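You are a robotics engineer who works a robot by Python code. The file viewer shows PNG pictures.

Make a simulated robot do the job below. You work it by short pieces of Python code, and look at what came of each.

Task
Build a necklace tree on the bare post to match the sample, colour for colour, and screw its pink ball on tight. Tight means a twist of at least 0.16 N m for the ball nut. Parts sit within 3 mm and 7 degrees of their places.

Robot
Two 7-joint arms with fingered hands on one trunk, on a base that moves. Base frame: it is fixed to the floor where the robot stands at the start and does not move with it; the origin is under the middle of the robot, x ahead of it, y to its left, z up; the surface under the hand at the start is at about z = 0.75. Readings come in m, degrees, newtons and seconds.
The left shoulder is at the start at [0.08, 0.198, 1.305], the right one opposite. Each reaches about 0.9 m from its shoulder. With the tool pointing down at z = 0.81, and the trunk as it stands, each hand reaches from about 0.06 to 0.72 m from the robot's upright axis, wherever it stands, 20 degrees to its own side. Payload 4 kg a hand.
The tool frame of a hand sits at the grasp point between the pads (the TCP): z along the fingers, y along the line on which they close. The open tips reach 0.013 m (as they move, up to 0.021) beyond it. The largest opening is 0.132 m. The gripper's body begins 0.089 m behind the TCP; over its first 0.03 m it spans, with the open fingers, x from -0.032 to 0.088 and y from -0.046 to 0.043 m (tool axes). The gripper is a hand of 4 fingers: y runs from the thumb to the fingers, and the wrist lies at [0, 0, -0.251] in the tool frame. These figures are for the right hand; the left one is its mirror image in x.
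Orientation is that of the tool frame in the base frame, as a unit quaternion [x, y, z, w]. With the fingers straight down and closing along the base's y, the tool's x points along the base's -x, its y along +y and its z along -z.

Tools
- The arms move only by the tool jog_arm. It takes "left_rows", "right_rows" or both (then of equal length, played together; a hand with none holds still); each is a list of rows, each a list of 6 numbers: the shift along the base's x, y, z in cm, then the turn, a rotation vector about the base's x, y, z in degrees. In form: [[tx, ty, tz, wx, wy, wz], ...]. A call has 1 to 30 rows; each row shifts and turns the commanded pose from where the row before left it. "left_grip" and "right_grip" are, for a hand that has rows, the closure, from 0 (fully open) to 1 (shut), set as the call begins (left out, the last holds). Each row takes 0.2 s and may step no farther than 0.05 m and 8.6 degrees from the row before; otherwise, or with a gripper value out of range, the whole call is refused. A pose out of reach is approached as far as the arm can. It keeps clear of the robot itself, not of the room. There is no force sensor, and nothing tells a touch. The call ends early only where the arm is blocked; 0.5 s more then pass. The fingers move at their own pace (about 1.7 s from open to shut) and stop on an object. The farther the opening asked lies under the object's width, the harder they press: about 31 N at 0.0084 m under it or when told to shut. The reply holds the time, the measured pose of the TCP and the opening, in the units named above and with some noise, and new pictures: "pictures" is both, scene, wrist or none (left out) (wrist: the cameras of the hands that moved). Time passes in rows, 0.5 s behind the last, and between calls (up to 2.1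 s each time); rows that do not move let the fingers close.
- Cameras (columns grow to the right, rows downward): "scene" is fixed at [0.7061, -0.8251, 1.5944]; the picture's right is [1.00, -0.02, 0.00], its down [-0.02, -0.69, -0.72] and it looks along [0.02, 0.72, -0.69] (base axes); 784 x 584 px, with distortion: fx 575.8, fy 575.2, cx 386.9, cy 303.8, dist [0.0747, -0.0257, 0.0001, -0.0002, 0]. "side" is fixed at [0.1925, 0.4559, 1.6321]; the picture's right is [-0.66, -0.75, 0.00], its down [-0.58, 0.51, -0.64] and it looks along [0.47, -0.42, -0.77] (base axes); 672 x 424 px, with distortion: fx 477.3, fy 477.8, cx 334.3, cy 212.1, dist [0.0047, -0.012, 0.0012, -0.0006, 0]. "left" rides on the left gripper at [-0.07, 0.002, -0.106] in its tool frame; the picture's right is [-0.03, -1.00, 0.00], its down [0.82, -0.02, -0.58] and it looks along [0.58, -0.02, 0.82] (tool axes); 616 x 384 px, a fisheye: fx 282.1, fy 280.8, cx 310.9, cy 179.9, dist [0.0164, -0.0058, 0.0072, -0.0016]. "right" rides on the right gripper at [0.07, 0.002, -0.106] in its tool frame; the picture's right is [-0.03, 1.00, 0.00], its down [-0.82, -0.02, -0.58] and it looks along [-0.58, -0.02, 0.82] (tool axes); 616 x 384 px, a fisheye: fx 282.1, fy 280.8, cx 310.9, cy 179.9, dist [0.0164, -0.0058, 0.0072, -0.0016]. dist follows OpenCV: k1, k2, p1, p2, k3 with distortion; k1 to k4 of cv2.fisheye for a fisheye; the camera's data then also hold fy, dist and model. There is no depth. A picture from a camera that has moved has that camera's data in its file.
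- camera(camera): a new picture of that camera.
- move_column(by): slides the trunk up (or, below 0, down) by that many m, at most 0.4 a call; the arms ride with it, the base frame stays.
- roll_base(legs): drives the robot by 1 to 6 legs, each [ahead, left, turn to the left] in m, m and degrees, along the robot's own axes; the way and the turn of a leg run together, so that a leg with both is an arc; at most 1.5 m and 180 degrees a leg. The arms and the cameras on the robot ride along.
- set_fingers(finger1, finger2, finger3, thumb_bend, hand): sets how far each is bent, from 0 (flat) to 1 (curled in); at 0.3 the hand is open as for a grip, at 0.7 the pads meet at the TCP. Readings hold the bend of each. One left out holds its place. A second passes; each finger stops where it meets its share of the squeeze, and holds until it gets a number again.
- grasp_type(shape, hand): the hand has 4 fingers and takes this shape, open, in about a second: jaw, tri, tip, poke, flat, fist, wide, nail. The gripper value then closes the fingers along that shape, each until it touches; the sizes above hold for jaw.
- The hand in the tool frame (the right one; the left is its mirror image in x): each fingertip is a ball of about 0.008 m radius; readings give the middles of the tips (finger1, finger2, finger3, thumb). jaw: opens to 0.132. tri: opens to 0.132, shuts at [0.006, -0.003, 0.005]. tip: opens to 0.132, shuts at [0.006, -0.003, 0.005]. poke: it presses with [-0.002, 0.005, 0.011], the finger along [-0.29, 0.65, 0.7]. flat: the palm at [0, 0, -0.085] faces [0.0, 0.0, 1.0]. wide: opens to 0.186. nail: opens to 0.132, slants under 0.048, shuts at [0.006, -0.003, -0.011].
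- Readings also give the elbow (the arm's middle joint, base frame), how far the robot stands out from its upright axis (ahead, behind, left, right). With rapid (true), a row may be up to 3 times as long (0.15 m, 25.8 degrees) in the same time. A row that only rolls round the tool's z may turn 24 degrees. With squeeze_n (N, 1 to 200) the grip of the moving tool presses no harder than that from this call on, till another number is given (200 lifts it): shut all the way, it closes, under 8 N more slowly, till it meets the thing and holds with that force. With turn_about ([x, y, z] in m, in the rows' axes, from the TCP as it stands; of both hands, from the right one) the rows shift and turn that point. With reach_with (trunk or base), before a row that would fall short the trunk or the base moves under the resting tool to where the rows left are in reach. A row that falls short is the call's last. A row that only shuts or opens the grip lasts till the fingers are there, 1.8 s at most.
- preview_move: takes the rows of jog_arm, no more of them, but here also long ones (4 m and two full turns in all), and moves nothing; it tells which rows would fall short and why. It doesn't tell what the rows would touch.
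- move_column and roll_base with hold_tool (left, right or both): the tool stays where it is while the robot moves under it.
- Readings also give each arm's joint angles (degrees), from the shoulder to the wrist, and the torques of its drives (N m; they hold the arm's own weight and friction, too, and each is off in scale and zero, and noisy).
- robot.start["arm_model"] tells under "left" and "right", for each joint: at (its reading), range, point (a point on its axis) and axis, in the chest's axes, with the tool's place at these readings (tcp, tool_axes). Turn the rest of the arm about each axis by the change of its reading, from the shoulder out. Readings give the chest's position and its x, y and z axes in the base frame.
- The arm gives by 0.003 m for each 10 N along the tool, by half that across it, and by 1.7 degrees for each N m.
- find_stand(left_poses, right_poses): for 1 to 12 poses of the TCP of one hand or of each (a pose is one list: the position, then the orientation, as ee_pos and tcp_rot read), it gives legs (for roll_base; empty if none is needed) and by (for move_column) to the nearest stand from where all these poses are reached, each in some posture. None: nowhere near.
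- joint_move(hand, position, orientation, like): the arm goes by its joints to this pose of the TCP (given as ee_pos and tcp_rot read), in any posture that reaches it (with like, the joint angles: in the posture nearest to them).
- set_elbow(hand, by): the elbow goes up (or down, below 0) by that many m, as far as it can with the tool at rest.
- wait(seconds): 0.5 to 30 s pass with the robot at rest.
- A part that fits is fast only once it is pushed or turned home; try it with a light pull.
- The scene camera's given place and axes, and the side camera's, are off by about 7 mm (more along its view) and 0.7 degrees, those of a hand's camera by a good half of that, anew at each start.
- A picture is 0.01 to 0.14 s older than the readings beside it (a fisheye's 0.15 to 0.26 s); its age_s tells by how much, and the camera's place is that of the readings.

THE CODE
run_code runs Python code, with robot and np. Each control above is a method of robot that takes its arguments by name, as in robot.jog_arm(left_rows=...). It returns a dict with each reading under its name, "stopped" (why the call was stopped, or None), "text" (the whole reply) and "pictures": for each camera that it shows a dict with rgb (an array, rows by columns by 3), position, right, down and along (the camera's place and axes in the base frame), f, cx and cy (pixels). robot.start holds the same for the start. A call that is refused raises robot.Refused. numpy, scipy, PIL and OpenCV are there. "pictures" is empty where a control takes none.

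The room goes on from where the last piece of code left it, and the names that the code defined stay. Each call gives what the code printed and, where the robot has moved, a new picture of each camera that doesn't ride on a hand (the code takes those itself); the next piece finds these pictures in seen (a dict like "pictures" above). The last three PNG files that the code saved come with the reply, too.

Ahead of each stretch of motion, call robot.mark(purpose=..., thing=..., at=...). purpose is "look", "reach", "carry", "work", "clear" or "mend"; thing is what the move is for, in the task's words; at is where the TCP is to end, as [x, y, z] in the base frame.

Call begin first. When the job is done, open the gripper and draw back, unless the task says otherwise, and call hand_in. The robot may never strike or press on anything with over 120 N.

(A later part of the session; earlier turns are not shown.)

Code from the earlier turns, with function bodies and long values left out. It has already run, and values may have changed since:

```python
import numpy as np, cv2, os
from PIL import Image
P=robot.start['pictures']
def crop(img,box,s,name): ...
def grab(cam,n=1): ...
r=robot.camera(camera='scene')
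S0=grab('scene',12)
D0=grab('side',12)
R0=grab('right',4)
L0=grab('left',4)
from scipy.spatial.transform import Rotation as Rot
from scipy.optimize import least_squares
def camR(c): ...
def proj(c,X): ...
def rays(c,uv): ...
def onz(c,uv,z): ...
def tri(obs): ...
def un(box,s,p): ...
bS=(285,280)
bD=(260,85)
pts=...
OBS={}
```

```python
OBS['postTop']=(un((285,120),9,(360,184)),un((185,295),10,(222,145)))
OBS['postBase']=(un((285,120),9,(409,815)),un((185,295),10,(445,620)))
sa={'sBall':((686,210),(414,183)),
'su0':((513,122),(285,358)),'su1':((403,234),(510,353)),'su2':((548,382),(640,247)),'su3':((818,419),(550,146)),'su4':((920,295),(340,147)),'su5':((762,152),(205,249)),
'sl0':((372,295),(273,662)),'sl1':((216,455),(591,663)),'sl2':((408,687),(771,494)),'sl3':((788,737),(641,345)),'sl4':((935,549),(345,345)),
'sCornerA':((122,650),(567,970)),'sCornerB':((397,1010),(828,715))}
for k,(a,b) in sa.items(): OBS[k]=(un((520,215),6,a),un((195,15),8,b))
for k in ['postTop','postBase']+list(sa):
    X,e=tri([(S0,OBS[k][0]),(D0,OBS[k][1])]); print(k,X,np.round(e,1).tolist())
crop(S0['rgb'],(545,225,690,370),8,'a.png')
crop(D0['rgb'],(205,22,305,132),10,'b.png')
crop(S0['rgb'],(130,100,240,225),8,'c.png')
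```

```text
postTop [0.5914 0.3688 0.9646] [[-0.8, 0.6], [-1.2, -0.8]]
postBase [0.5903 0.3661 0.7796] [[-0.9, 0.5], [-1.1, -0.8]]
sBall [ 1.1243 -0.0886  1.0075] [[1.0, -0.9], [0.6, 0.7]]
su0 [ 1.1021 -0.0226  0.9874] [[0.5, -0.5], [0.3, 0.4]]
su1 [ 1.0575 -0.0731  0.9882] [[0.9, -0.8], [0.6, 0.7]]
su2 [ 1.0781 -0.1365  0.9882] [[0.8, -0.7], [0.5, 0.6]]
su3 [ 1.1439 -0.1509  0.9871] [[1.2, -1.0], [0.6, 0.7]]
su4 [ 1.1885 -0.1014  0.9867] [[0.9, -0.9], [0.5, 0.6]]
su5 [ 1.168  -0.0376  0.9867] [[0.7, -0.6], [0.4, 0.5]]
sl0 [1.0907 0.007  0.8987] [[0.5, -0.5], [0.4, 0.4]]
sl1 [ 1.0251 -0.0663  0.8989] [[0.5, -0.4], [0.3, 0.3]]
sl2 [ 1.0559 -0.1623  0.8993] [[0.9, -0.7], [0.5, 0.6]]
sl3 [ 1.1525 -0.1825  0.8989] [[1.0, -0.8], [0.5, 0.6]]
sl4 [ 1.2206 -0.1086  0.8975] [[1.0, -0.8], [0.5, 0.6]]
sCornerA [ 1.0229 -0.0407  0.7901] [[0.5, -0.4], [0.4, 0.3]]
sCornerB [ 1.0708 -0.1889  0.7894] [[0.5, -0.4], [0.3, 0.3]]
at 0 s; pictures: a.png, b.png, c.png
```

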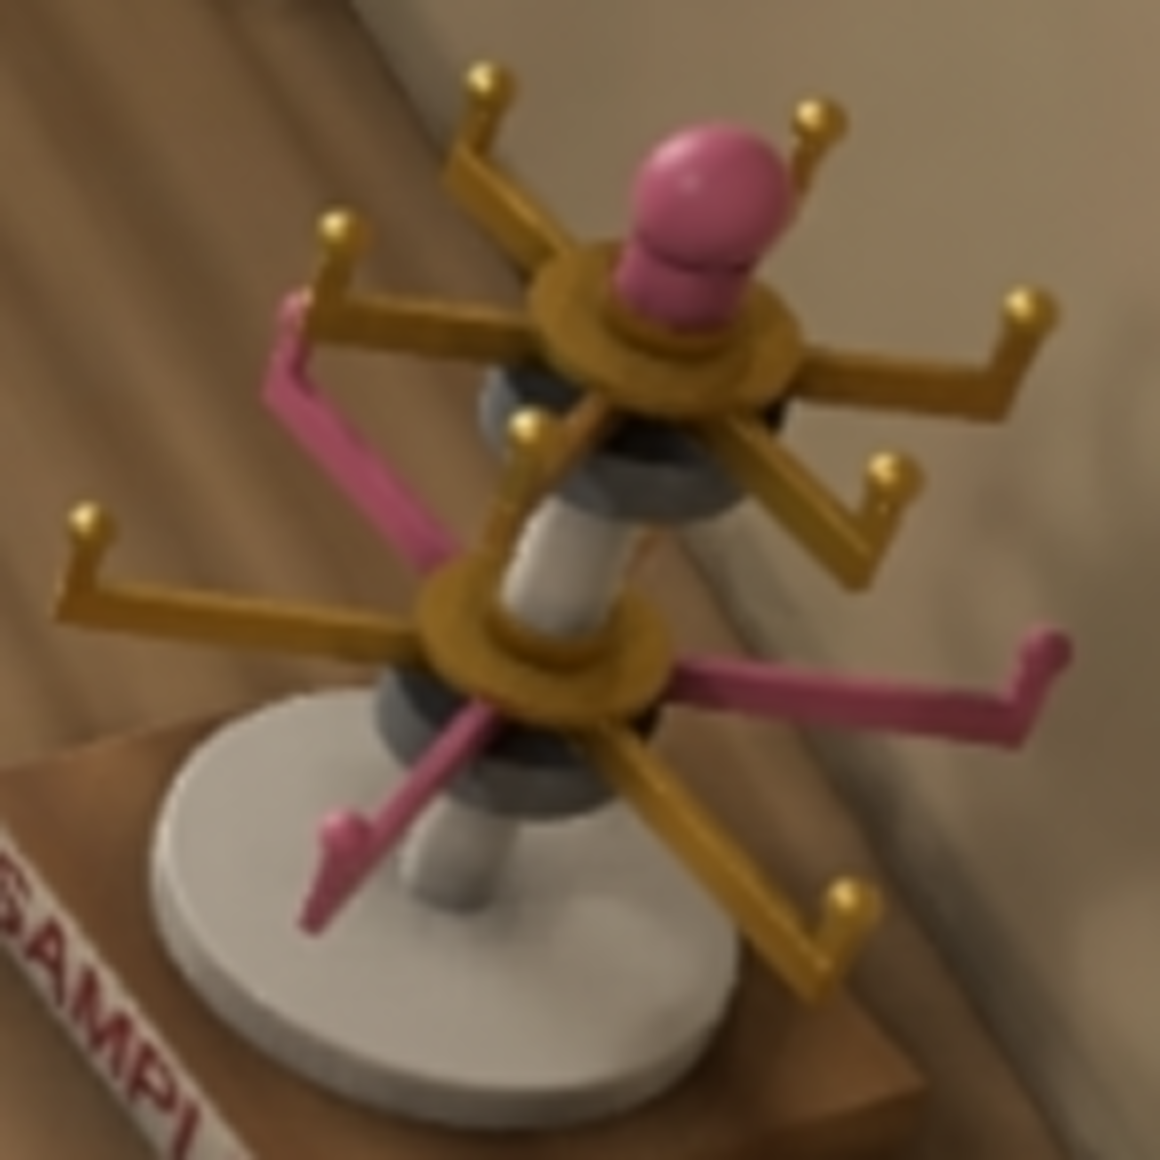

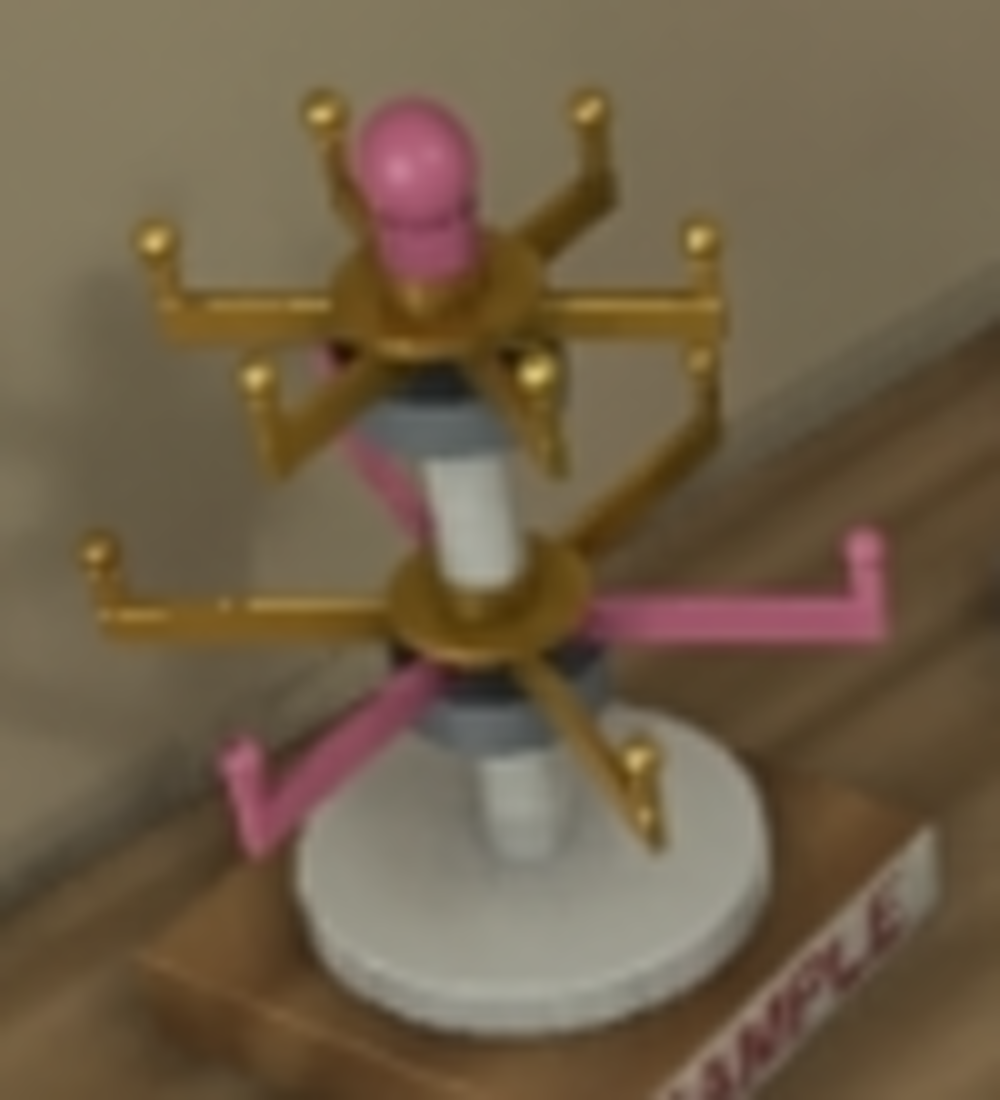

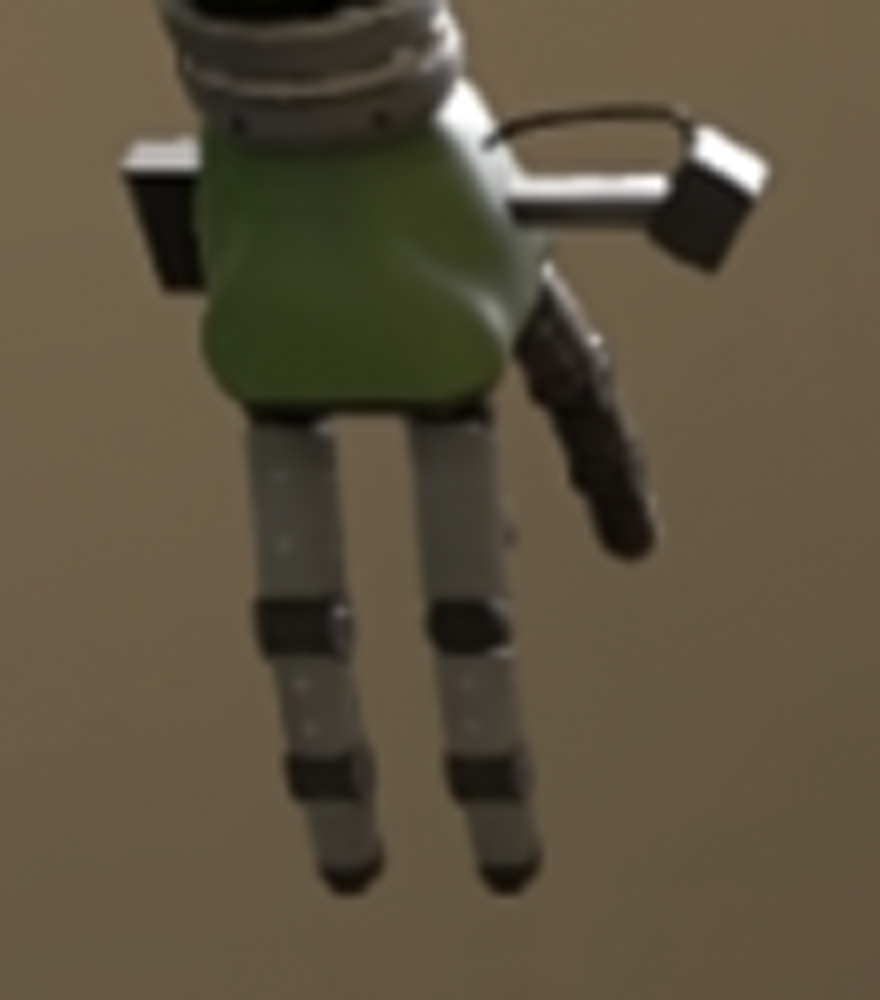

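```python
import time
print('edge',onz(S0,[(285,181),(281,300),(275,583),(553,166)],0.767))
print('edgeD',onz(D0,[(588,74),(260,424),(0,236),(403,0)],0.767))
print('R',onz(R0,[(88,127),(300,77),(500,72),(605,83)],0.75))
print('floor',onz(S0,[(30,267),(280,251),(110,315),(198,288)],0.017))
print('leg',onz(D0,[(498,231)],0.017),onz(R0,[(245,62),(548,50)],0.0))
print('fan',tri([(S0,(512,192)),(D0,(74,238))]))
AM=robot.start['arm_model']
def fk(hand,q):
    m=AM[hand]; T=np.eye(4); pts=[]
    for i in range(7):
        a=np.array(m['axis'][i]); a=a/np.linalg.norm(a); p=np.array(m['point'][i])
        pts.append(T[:3,:3]@p+T[:3,3])
        Rm=Rot.from_rotvec(a*np.radians(q[i]-m['at'][i])).as_matrix()
        Ti=np.eye(4); Ti[:3,:3]=Rm; Ti[:3,3]=p-Rm@p; T=T@Ti
    return T[:3,:3]@np.array(m['tcp'])+T[:3,3], T[:3,:3]@np.array(m['tool_axes']).T, np.array(pts)
def Rdown(az,hand='right',tilt=0):
    # az: azimuth of the camera side; tilt>0 leans the hand toward the camera side
    a=np.radians(az); c=np.array([np.cos(a),np.sin(a),0]); t=np.radians(tilt)
    z=-np.cos(t)*np.array([0,0,1.])-np.sin(t)*c; x=np.cos(t)*c-np.sin(t)*np.array([0,0,1.])
    if hand=='left': x=-x
    return np.stack([x,np.cross(z,x),z],1)
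def ik(hand,p,Rm,q0,w=0.0005):
    rg=np.array(AM[hand]['range'])
    def f(q):
        pp,RR,_=fk(hand,q); return np.r_[(pp-p)*10,Rot.from_matrix(RR@Rm.T).as_rotvec(),w*np.radians(q-q0)]
    s=least_squares(f,np.clip(q0,rg[:,0]+1,rg[:,1]-1),bounds=(rg[:,0],rg[:,1])); return s.x,np.linalg.norm(s.fun[:6])
for h in('left','right'):
    print(h,fk(h,np.zeros(7)))
    q=np.array(AM[h]['at'],float)
    for q5,q6 in((130,133),(-130,-133),(140,100),(146,70)):
        q2=q.copy(); q2[0]=0;q2[4]=q5;q2[5]=q6;q2[6]=0
        print(q5,q6,fk(h,q2)[1].T.round(2).tolist())
```

```text
edge [[ 0.4645  0.5241  0.767 ]
 [ 0.5042  0.0596  0.767 ]
 [ 0.5606 -0.5059  0.767 ]
 [ 1.194   0.5823  0.767 ]]
edgeD [[ 0.6174 -0.9683  0.767 ]
 [ 0.4574  0.3913  0.767 ]
 [ 1.1731  0.5926  0.767 ]
 [ 1.3153 -0.8813  0.767 ]]
R [[ 0.5973 -0.9398  0.75  ]
 [ 0.56   -0.6135  0.75  ]
 [ 0.5399 -0.3564  0.75  ]
 [ 0.5194 -0.1109  0.75  ]]
floor [[-0.7324  1.0848  0.017 ]
 [ 0.2824  1.1761  0.017 ]
 [-0.3195  0.7916  0.017 ]
 [-0.0211  0.9402  0.017 ]]
leg [[ 0.6472 -0.8768  0.017 ]] [[ 0.6775 -0.8541  0.    ]
 [ 0.5349  0.4812  0.    ]]
fan (array([1.0636, 0.47  , 0.7592]), [array([ 0.1433, -0.1429]), array([0.1809, 0.1519])])
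left (array([ 0.0794,  0.1983, -0.8923]), array([[-0.0002,  1.    ,  0.0022],
       [ 1.    ,  0.0002, -0.0013],
       [-0.0013,  0.0022, -1.    ]]), array([[ 0.0773,  0.1994,  0.1001],
       [ 0.0775,  0.1993, -0.    ],
       [ 0.0778,  0.1991, -0.168 ],
       [ 0.1143,  0.1988, -0.3358],
       [ 0.0785,  0.1987, -0.4336],
       [ 0.0789,  0.1985, -0.641 ],
       [ 0.079 ,  0.1984, -0.711 ]]))
130 133 [[0.74, -0.65, 0.16], [-0.63, -0.76, -0.16], [0.23, 0.02, -0.97]]
-130 -133 [[0.54, -0.65, 0.53], [0.48, 0.76, 0.44], [-0.69, 0.02, 0.73]]
140 100 [[0.48, -0.86, 0.17], [-0.66, -0.49, -0.57], [0.57, 0.16, -0.81]]
146 70 [[0.29, -0.96, 0.07], [-0.46, -0.2, -0.87], [0.84, 0.22, -0.49]]
right (array([ 0.079 , -0.197 , -0.8917]), array([[ 0.    ,  1.    ,  0.002 ],
       [ 1.    , -0.    , -0.0015],
       [-0.0015,  0.002 , -1.    ]]), array([[ 0.0773, -0.1956,  0.1006],
       [ 0.0775, -0.1958,  0.0006],
       [ 0.0778, -0.196 , -0.1673],
       [ 0.1141, -0.1962, -0.3352],
       [ 0.0782, -0.1964, -0.4329],
       [ 0.0786, -0.1967, -0.6404],
       [ 0.0787, -0.1968, -0.7104]]))
130 133 [[-0.76, -0.65, 0.01], [-0.65, 0.76, -0.02], [0.0, -0.02, -1.0]]
-130 -133 [[-0.65, -0.65, -0.39], [0.57, -0.76, 0.32], [-0.51, -0.02, 0.86]]
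140 100 [[-0.51, -0.86, -0.06], [-0.77, 0.49, -0.4], [0.38, -0.16, -0.91]]
146 70 [[-0.3, -0.96, 0.0], [-0.64, 0.2, -0.74], [0.71, -0.22, -0.67]]
at 0 s; pictures: none, as the robot has not moved
```

```python
print('black thing',onz(L0,[(583,152),(537,245),(600,235)],0.0),onz(L0,[(583,152),(537,245),(600,235)],0.45))
print('dresser R',onz(R0,[(88,220),(50,255),(20,295)],0.0))
print('dresser D',onz(D0,[(540,50),(600,112),(670,180)],0.0))
print('base',onz(L0,[(300,80),(365,62),(410,75),(433,110),(420,170)],0.2))
print('basket',onz(L0,[(70,42),(130,15)],0.3))
# left arm: wrist roll needed for each camera azimuth
for dist,z in((0.47,-0.47),(0.47,-0.37),(0.47,-0.25),(0.24,-0.52),(0.24,-0.42),(0.59,-0.42),(0.59,-0.52)):
    out=[]
    for q3 in (0,40,80):
        p=np.array([0.0775+dist,0.199,z]); q0=np.array([0,20,q3,70,120,120,0.])
        rg=np.array(AM['left']['range'])
        def f(q):
            pp,RR,_=fk('left',q); return np.r_[(pp-p)*10,Rot.from_matrix(RR@Rdown(130,'left').T).as_rotvec(),0.02*np.radians(q[2]-q3)]
        s=least_squares(f,q0,bounds=(rg[:,0],rg[:,1])); out.append((s.x.round(0).tolist(),round(float(np.linalg.norm(s.fun[:6])),3)))
    print(dist,z,out)
Image.fromarray(np.vstack([np.clip(cv2.resize(D0['rgbf'],None,fx=1.5,fy=1.5)*1.6,0,255).astype(np.uint8)[:, :924],np.clip(cv2.resize(L0['rgbf'],None,fx=1.5,fy=1.5)*1.8,0,255).astype(np.uint8)])).save('a.png')
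```

```text
black thing [[-0.089  -1.4934  0.    ]
 [-0.9077 -1.571   0.    ]
 [-0.9043 -2.545   0.    ]] [[ 0.1217 -0.7884  0.45  ]
 [-0.3528 -0.8333  0.45  ]
 [-0.3509 -1.3979  0.45  ]]
dresser R [[ 1.5285 -2.1334  0.    ]
 [ 2.0268 -3.0568  0.    ]
 [ 3.3583 -5.2886  0.    ]]
dresser D [[ 1.3212 -2.239   0.    ]
 [ 0.7705 -1.9615  0.    ]
 [ 0.2961 -1.7454  0.    ]]
base [[ 0.181   0.2141  0.2   ]
 [ 0.2485  0.0154  0.2   ]
 [ 0.2196 -0.1362  0.2   ]
 [ 0.1055 -0.2423  0.2   ]
 [-0.1433 -0.2491  0.2   ]]
basket [[0.405  0.9761 0.3   ]
 [0.439  0.7068 0.3   ]]
0.47 -0.47 [([0.0, 24.0, 0.0, 86.0, 124.0, 143.0, -16.0], 0.0), ([0.0, 6.0, 40.0, 57.0, 132.0, 131.0, -8.0], 0.0), ([0.0, -2.0, 80.0, 8.0, 147.0, 105.0, 7.0], 0.0)]
0.47 -0.37 [([-0.0, 8.0, 47.0, 62.0, 106.0, 164.0, -34.0], 0.001), ([-0.0, 8.0, 47.0, 62.0, 106.0, 164.0, -34.0], 0.0), ([-0.0, -2.0, 80.0, 28.0, 130.0, 134.0, -10.0], 0.0)]
0.47 -0.25 [([-0.0, 7.0, 90.0, 21.0, 106.0, 164.0, -34.0], 0.0), ([-0.0, 7.0, 90.0, 21.0, 106.0, 164.0, -34.0], 0.0), ([-0.0, 7.0, 90.0, 21.0, 106.0, 164.0, -34.0], 0.0)]
0.24 -0.52 [([0.0, -17.0, -0.0, 125.0, 126.0, 140.0, -14.0], 0.0), ([0.0, -39.0, 40.0, 101.0, 134.0, 128.0, -6.0], 0.0), ([0.0, -63.0, 80.0, 71.0, 145.0, 108.0, 5.0], 0.0)]
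0.24 -0.42 [([0.0, -43.0, 54.0, 107.0, 106.0, 164.0, -34.0], 0.001), ([0.0, -43.0, 54.0, 107.0, 106.0, 164.0, -34.0], 0.0), ([0.0, -62.0, 80.0, 90.0, 128.0, 138.0, -12.0], 0.0)]
0.59 -0.42 [([0.0, 51.0, 0.0, 49.0, 137.0, 124.0, -3.0], 0.0), ([0.0, 45.0, 38.0, 2.0, 148.0, 102.0, 8.0], 0.0), ([0.0, 45.0, 38.0, 2.0, 148.0, 102.0, 8.0], 0.001)]
0.59 -0.52 [([0.0, 64.0, -10.0, 18.0, 155.0, 85.0, 15.0], 0.006), ([0.0, 62.0, -5.0, 15.0, 155.0, 85.0, 15.0], 0.008), ([0.0, 60.0, -3.0, 14.0, 155.0, 85.0, 15.0], 0.01)]
at 0 s; pictures: a.png
```

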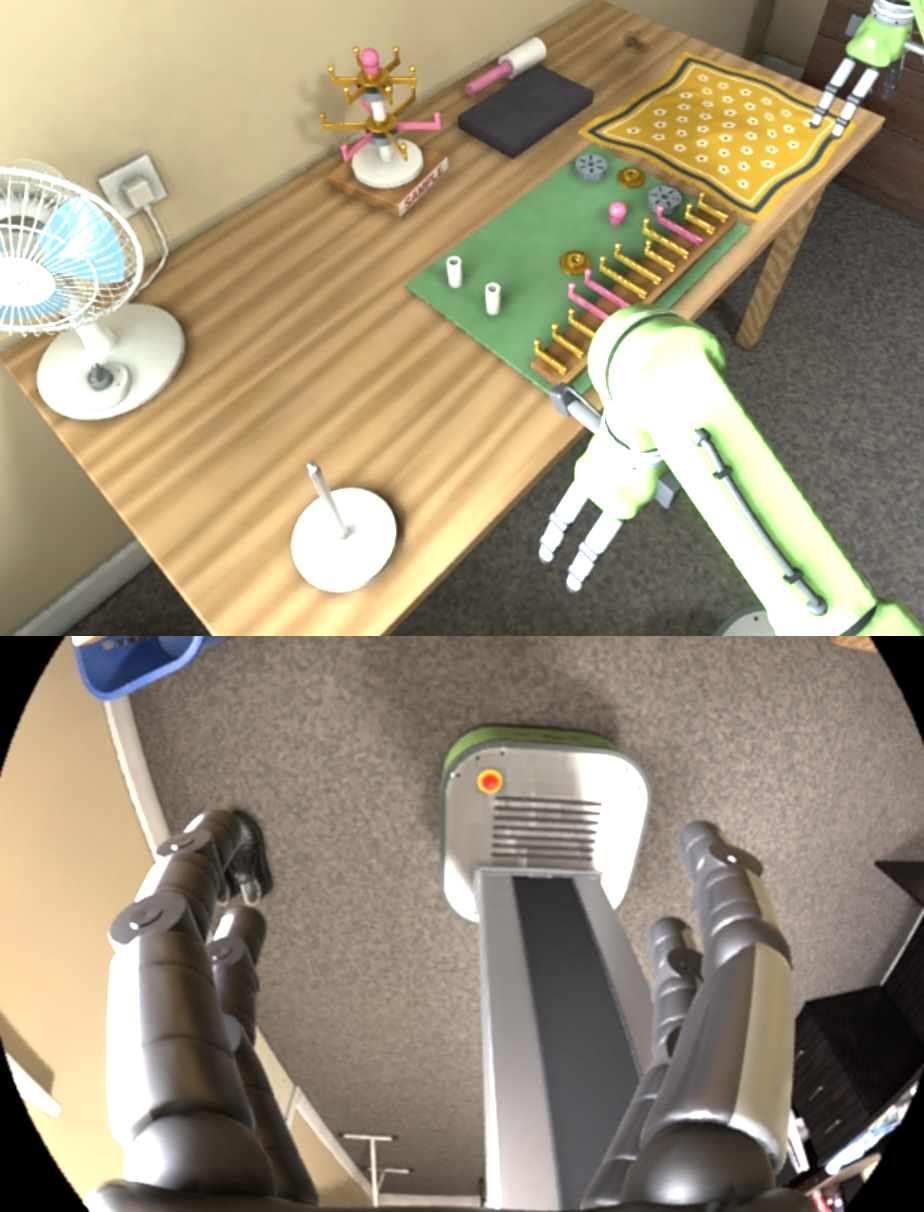

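```python
for i in range(5):
    p=robot.camera(camera='left')['pictures']['left']; print({k:(v.tolist() if hasattr(v,'tolist') else v) for k,v in p.items() if k in('position','right','along','age_s')})
print(robot.camera(camera='left')['taken'])
def pose(p,Rm): return list(map(float,p))+Rot.from_matrix(Rm).as_quat().tolist()
L=[pose((0.8775,-0.375,0.765),Rdown(150,'left')),pose((0.65,-0.43,0.78),Rdown(5,'left')),pose((0.61,0,0.78),Rdown(5,'left')),pose((0.61,0,0.88),Rdown(5,'left')),
   pose((0.59,0.367,1.02),Rdown(200,'left')),pose((0.615,0.42,0.83),Rdown(65,'left')),pose((0.615,0.42,0.99),Rdown(65,'left'))]
print(robot.find_stand(left_poses=L)['text'])
print(robot.preview_move(left_rows=[[10,-10,0,0,0,30]])['text'])
import inspect; print([m for m in dir(robot) if not m.startswith('_')])
```

```text
{'position': [0.4121, 0.1837, 1.0704], 'right': [0.0241, -0.9997, -0.0023], 'along': [-0.5759, -0.0121, -0.8175], 'age_s': 0.198}
{'position': [0.4121, 0.1837, 1.0704], 'right': [0.0241, -0.9997, -0.0023], 'along': [-0.5759, -0.0121, -0.8175], 'age_s': 0.198}
{'position': [0.4121, 0.1837, 1.0704], 'right': [0.0241, -0.9997, -0.0023], 'along': [-0.5759, -0.0121, -0.8175], 'age_s': 0.198}
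{'position': [0.4121, 0.1837, 1.0704], 'right': [0.0241, -0.9997, -0.0023], 'along': [-0.5759, -0.0121, -0.8175], 'age_s': 0.198}
{'position': [0.4121, 0.1837, 1.0704], 'right': [0.0241, -0.9997, -0.0023], 'along': [-0.5759, -0.0121, -0.8175], 'age_s': 0.198}

legs: [[0.525, -0.3, 0.0]]
by: 0.0
every row is in reach
left fingertips at the last pose, as now bent (base frame): [[0.42, 0.156, 0.961], [0.389, 0.138, 0.96], [0.463, 0.01, 0.96], [0.494, 0.028, 0.961]]
['Refused', 'start']
at 0 s; pictures: scene, side
```

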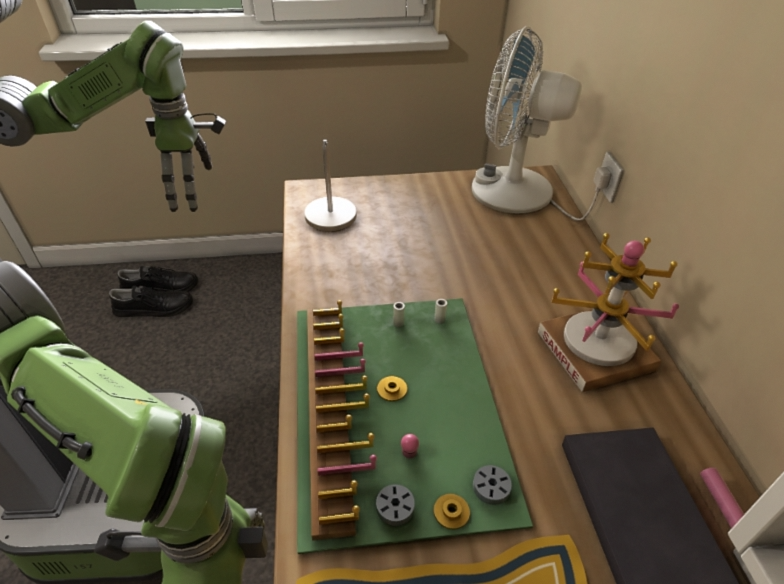

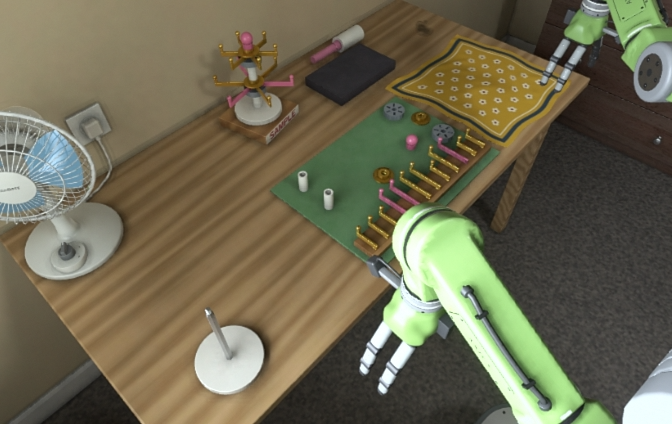

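```python
for i,l in enumerate(L): print(i,robot.find_stand(left_poses=[l])['text'].replace('\n',' '))
def chk(base,p,Rm,zc=1.304,hand='left'):
    Rb=Rot.from_euler('z',base[2],degrees=True).as_matrix()
    pl=Rb.T@(np.array(p)-np.array([base[0],base[1],zc])); Rl=Rb.T@Rm
    best=None
    for q7 in(-120,0,120):
        q,e=ik(hand,pl,Rl,np.array([np.degrees(np.arctan2(pl[1]-.2,pl[0]-.08)),10,45,60,130,130,q7]))
        if best is None or e<best[1]-1e-4: best=(q,e)
    return best
def stand(S,h):
    Rb=Rot.from_euler('z',h,degrees=True).as_matrix(); b=np.array([S[0],S[1],0])-Rb@np.array([.0775,.199,0]); return (b[0],b[1],h)
for S,h in(((0.37,-0.07),-15),):
    b=stand(S,h); print(b, 'right tcp',Rot.from_euler('z',h,degrees=True).apply([.549,-.601,0])+[b[0],b[1],0],'left tcp',Rot.from_euler('z',h,degrees=True).apply([.3426,.1817,0])+[b[0],b[1],0])
    for p,az in (((0.8775,-0.375,0.765),150),((0.81,-0.41,0.76),150),((0.65,-0.43,0.78),5),((0.61,0,0.78),5),((0.61,-0.04,0.86),5),((0.61,-0.08,0.86),5),((0.59,0.367,1.02),200),((0.615,0.42,0.83),65),((0.615,0.42,0.99),65),((0.56,0.32,0.99),245),((0.7466,-0.017,0.79),5),((0.83,-0.009,0.79),185)):
        q,e=chk(b,p,Rdown(az,'left')); print(p,az,q.round(0),round(e,4))
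```

```text
0 legs: [[0.375, -0.3, 0.0]] by: -0.2
1 legs: [[0.3, -0.3, 0.0]] by: 0.0
2 legs: [[0.15, 0.0, 0.0]] by: 0.0
3 legs: [[0.075, -0.075, 0.0]] by: 0.0
4 legs: [[0.075, 0.0, 0.0]] by: 0.0
5 legs: [[0.15, 0.0, 0.0]] by: 0.0
6 legs: [[0.075, 0.0, 0.0]] by: 0.0
(np.float64(0.24363575848719557), np.float64(-0.24216076343607923), -15) right tcp [ 0.6184 -0.9648  0.    ] left tcp [ 0.6216 -0.1553  0.    ]
(0.8775, -0.375, 0.765) 150 [-16.  64. -12.  19. 157.  80.  68.] 0.0464
(0.81, -0.41, 0.76) 150 [-23.  42.   4.  35. 150.  98.  68.] 0.0
(0.65, -0.43, 0.78) 5 [-37.   6.  30.  61. 138. 121. -74.] 0.0
(0.61, 0, 0.78) 5 [  31.  -40.   44.   96.  136.  125. -146.] 0.0
(0.61, -0.04, 0.86) 5 [  22.  -49.   61.   98.  123.  143. -149.] 0.0
(0.61, -0.08, 0.86) 5 [  13.  -48.   60.  100.  122.  145. -140.] 0.0
(0.59, 0.367, 1.02) 200 [ 78.  11.  74.  33. 106. 164. -28.] 0.0
(0.615, 0.42, 0.83) 65 [  78.   29.   25.   40.  141.  117. -128.] 0.0
(0.615, 0.42, 0.99) 65 [  78.   28.   52.   31.  122.  145. -147.] 0.0
(0.56, 0.32, 0.99) 245 [ 79.  -8.  83.  43. 106. 164.  17.] 0.0
(0.7466, -0.017, 0.79) 5 [  23.  -15.   45.   71.  135.  127. -138.] 0.0
(0.83, -0.009, 0.79) 185 [ 23.  12.  21.  68. 136. 126.  43.] 0.0
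at 0 s; pictures: scene, side
```

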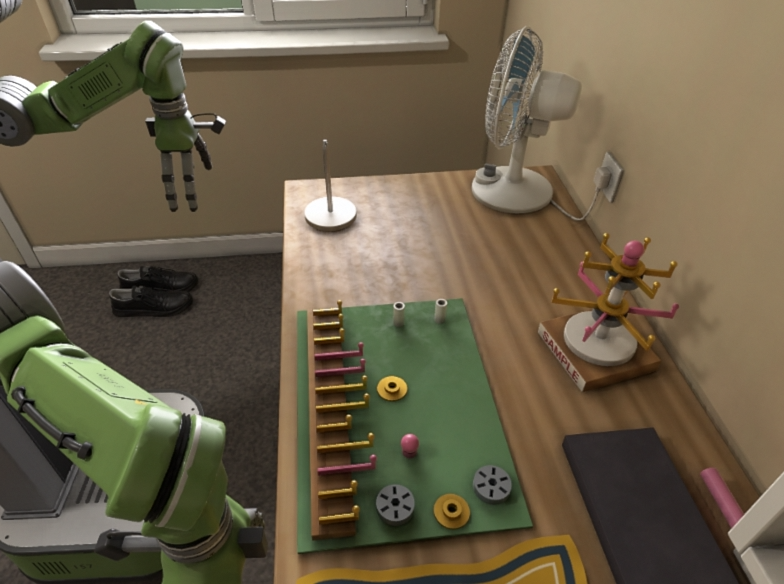

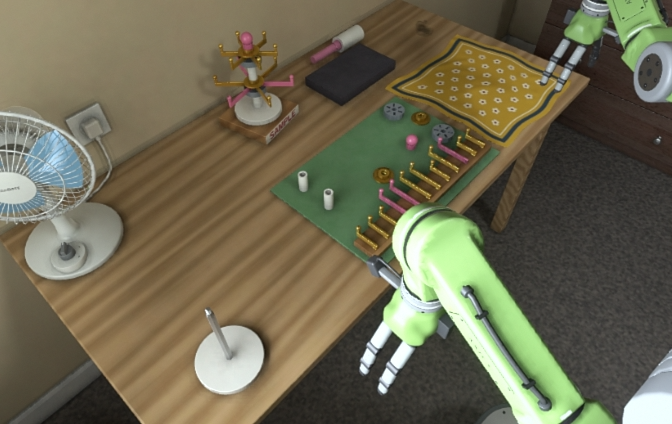

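```python
LOG=[]
robot.mark(purpose='reach',thing='first white sleeve',at=[0.635,-0.165,0.966])
r=robot.roll_base(legs=[[0.289,-0.216,-15]]); print(r['text']); LAST=r
def snap(name,cam='left'):
    p=dict(robot.camera(camera=cam)['pictures'][cam]); p['name']=name
    p['read']={k:v for k,v in LAST.items() if k not in('pictures','text')}
    V[name]=p; return p
V={}
for n,c in(('L0',L0),('R0',R0),('S0',S0),('D0',D0)):
    c['read']={k:v for k,v in robot.start.items() if k not in('pictures','text')}; c['name']=n; V[n]=c
p=snap('L1'); snap('S1','scene'); snap('D1','side'); snap('R1','right')
print({k:v for k,v in p.items() if k not in('rgb','read')})
def show(p,name='a.png',s=2):
    Image.fromarray(cv2.resize(p['rgb'],None,fx=s,fy=s,interpolation=cv2.INTER_CUBIC)).save(name)
show(p)
```

```text
time_s: 2.5
left_ee_pos: [0.6319, -0.1645, 0.9645]
left_tcp_rot: [0.129, 0.992, 0.0, 0.001]
left_gripper_width: 0.1318
left_shape: jaw
left_bend: [0.3, 0.3, 0.3, 0.3]
left_fingertips: [[-0.0182, 0.0745, 0.0054], [0.0176, 0.0743, 0.0041], [0.0182, -0.0745, 0.0055], [-0.0182, -0.0738, 0.0053]]
left_joint angles: [-3.0, -61.8, 95.1, 84.9, 105.9, 163.8, -161.1]
left_joint torques: [-1.18, 3.65, 10.01, 7.1, 0.06, 0.23, 0.08]
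left_elbow: [0.3573, -0.0748, 1.1051]
right_ee_pos: [0.629, -0.9728, 0.9668]
right_tcp_rot: [0.131, 0.991, -0.001, 0.001]
right_gripper_width: 0.1317
right_shape: jaw
right_bend: [0.3, 0.3, 0.3, 0.3]
right_fingertips: [[0.0178, 0.0739, 0.0053], [-0.018, 0.0742, 0.0048], [-0.0186, -0.0743, 0.0056], [0.0185, -0.0739, 0.0048]]
right_joint angles: [40.7, 70.0, -18.3, 53.7, 130.8, 133.4, 0.1]
right_joint torques: [-1.18, 20.78, 12.12, 6.56, -0.01, 0.19, 0.06]
right_elbow: [0.456, -0.7256, 1.1707]
trunk travel left (down, up): [-0.714, 0.126]
robot x, y, heading: [0.2556, -0.2493, -15.0]
stands out: [0.6, 0.275, 0.275, 0.682]
chest position: [0.2563, -0.2548, 1.3051]
chest axes: [[0.9662, -0.258, 0.0003], [0.258, 0.9662, -0.0001], [-0.0002, 0.0002, 1.0]]
{'position': array([ 0.6992, -0.1805,  1.0727]), 'right': array([-0.2325, -0.9726,  0.0001]), 'down': array([-0.7958,  0.1904,  0.5749]), 'along': array([-0.5591,  0.1336, -0.8183]), 'f': 282.1, 'cx': 310.9, 'cy': 179.9, 'fy': 280.8, 'dist': array([ 0.0164, -0.0058,  0.0072, -0.0016]), 'model': 'fisheye', 'age_s': 0.202, 'name': 'L1'}
at 2 s; pictures: scene, side, a.png
```

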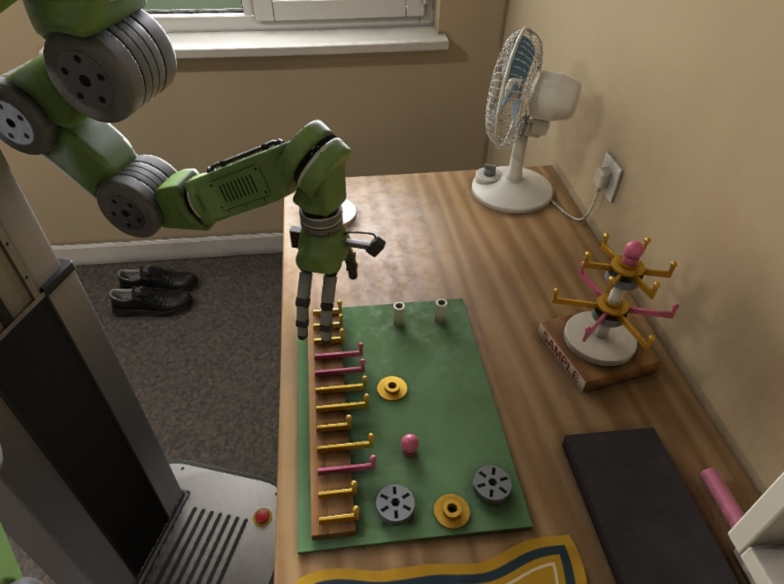

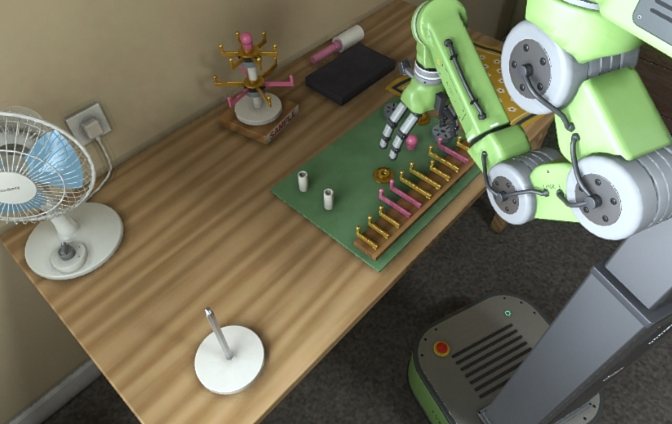

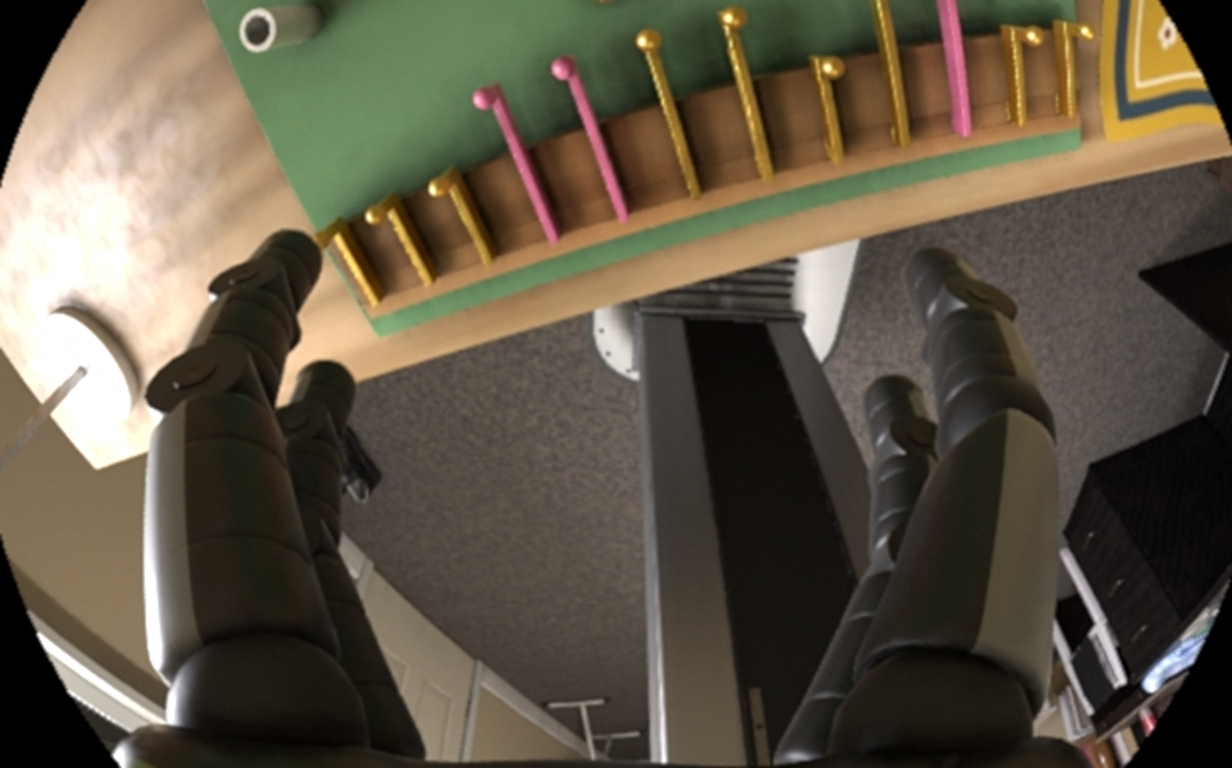

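```python
crop(V['L1']['rgb'],(140,0,360,175),6,'b.png')
crop(V['L1']['rgb'],(340,0,560,110),6,'c.png')
robot.mark(purpose='reach',thing='first white sleeve',at=[0.747,-0.017,0.79])
r=robot.grasp_type(shape='tri',hand='left'); LAST=r; print(r['text'])
p=snap('L2'); show(p); print(p['position'],p['right'],p['along'])
```

```text
time_s: 3.4
left_ee_pos: [0.6339, -0.1681, 0.966]
left_tcp_rot: [0.129, 0.992, 0.001, 0.0]
left_gripper_width: 0.1318
left_shape: tri
left_bend: [0.3, 0.3, 0.3, 0.3]
left_fingertips: [[-0.0182, 0.0745, 0.0054], [0.0176, 0.0743, 0.0041], [0.0182, -0.0745, 0.0055], [-0.0182, -0.0738, 0.0053]]
left_joint angles: [-3.2, -61.6, 95.1, 84.6, 105.8, 163.8, -161.0]
left_joint torques: [-0.95, 3.59, 9.78, 6.81, 0.06, 0.16, 0.02]
left_elbow: [0.3585, -0.0737, 1.106]
right_ee_pos: [0.6315, -0.9753, 0.9645]
right_tcp_rot: [0.131, 0.991, 0.001, -0.002]
right_gripper_width: 0.1317
right_shape: jaw
right_bend: [0.3, 0.3, 0.3, 0.3]
right_fingertips: [[0.0178, 0.0739, 0.0053], [-0.018, 0.0742, 0.0048], [-0.0186, -0.0743, 0.0056], [0.0185, -0.0739, 0.0048]]
right_joint angles: [40.7, 70.1, -18.3, 53.3, 131.0, 133.0, 0.3]
right_joint torques: [-0.64, 21.28, 12.74, 6.35, -0.09, 0.08, 0.04]
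right_elbow: [0.4604, -0.7239, 1.1721]
trunk travel left (down, up): [-0.714, 0.126]
robot x, y, heading: [0.2557, -0.2495, -15.0]
stands out: [0.603, 0.275, 0.275, 0.683]
chest position: [0.258, -0.2566, 1.3046]
chest axes: [[0.9662, -0.2579, -0.0021], [0.2579, 0.9662, 0.0014], [0.0016, -0.0019, 1.0]]
[ 0.7011 -0.1835  1.0717] [-0.2337 -0.9723 -0.0031] [-0.5611  0.1375 -0.8163]
at 3 s; pictures: scene, side, b.png, c.png, a.png
```

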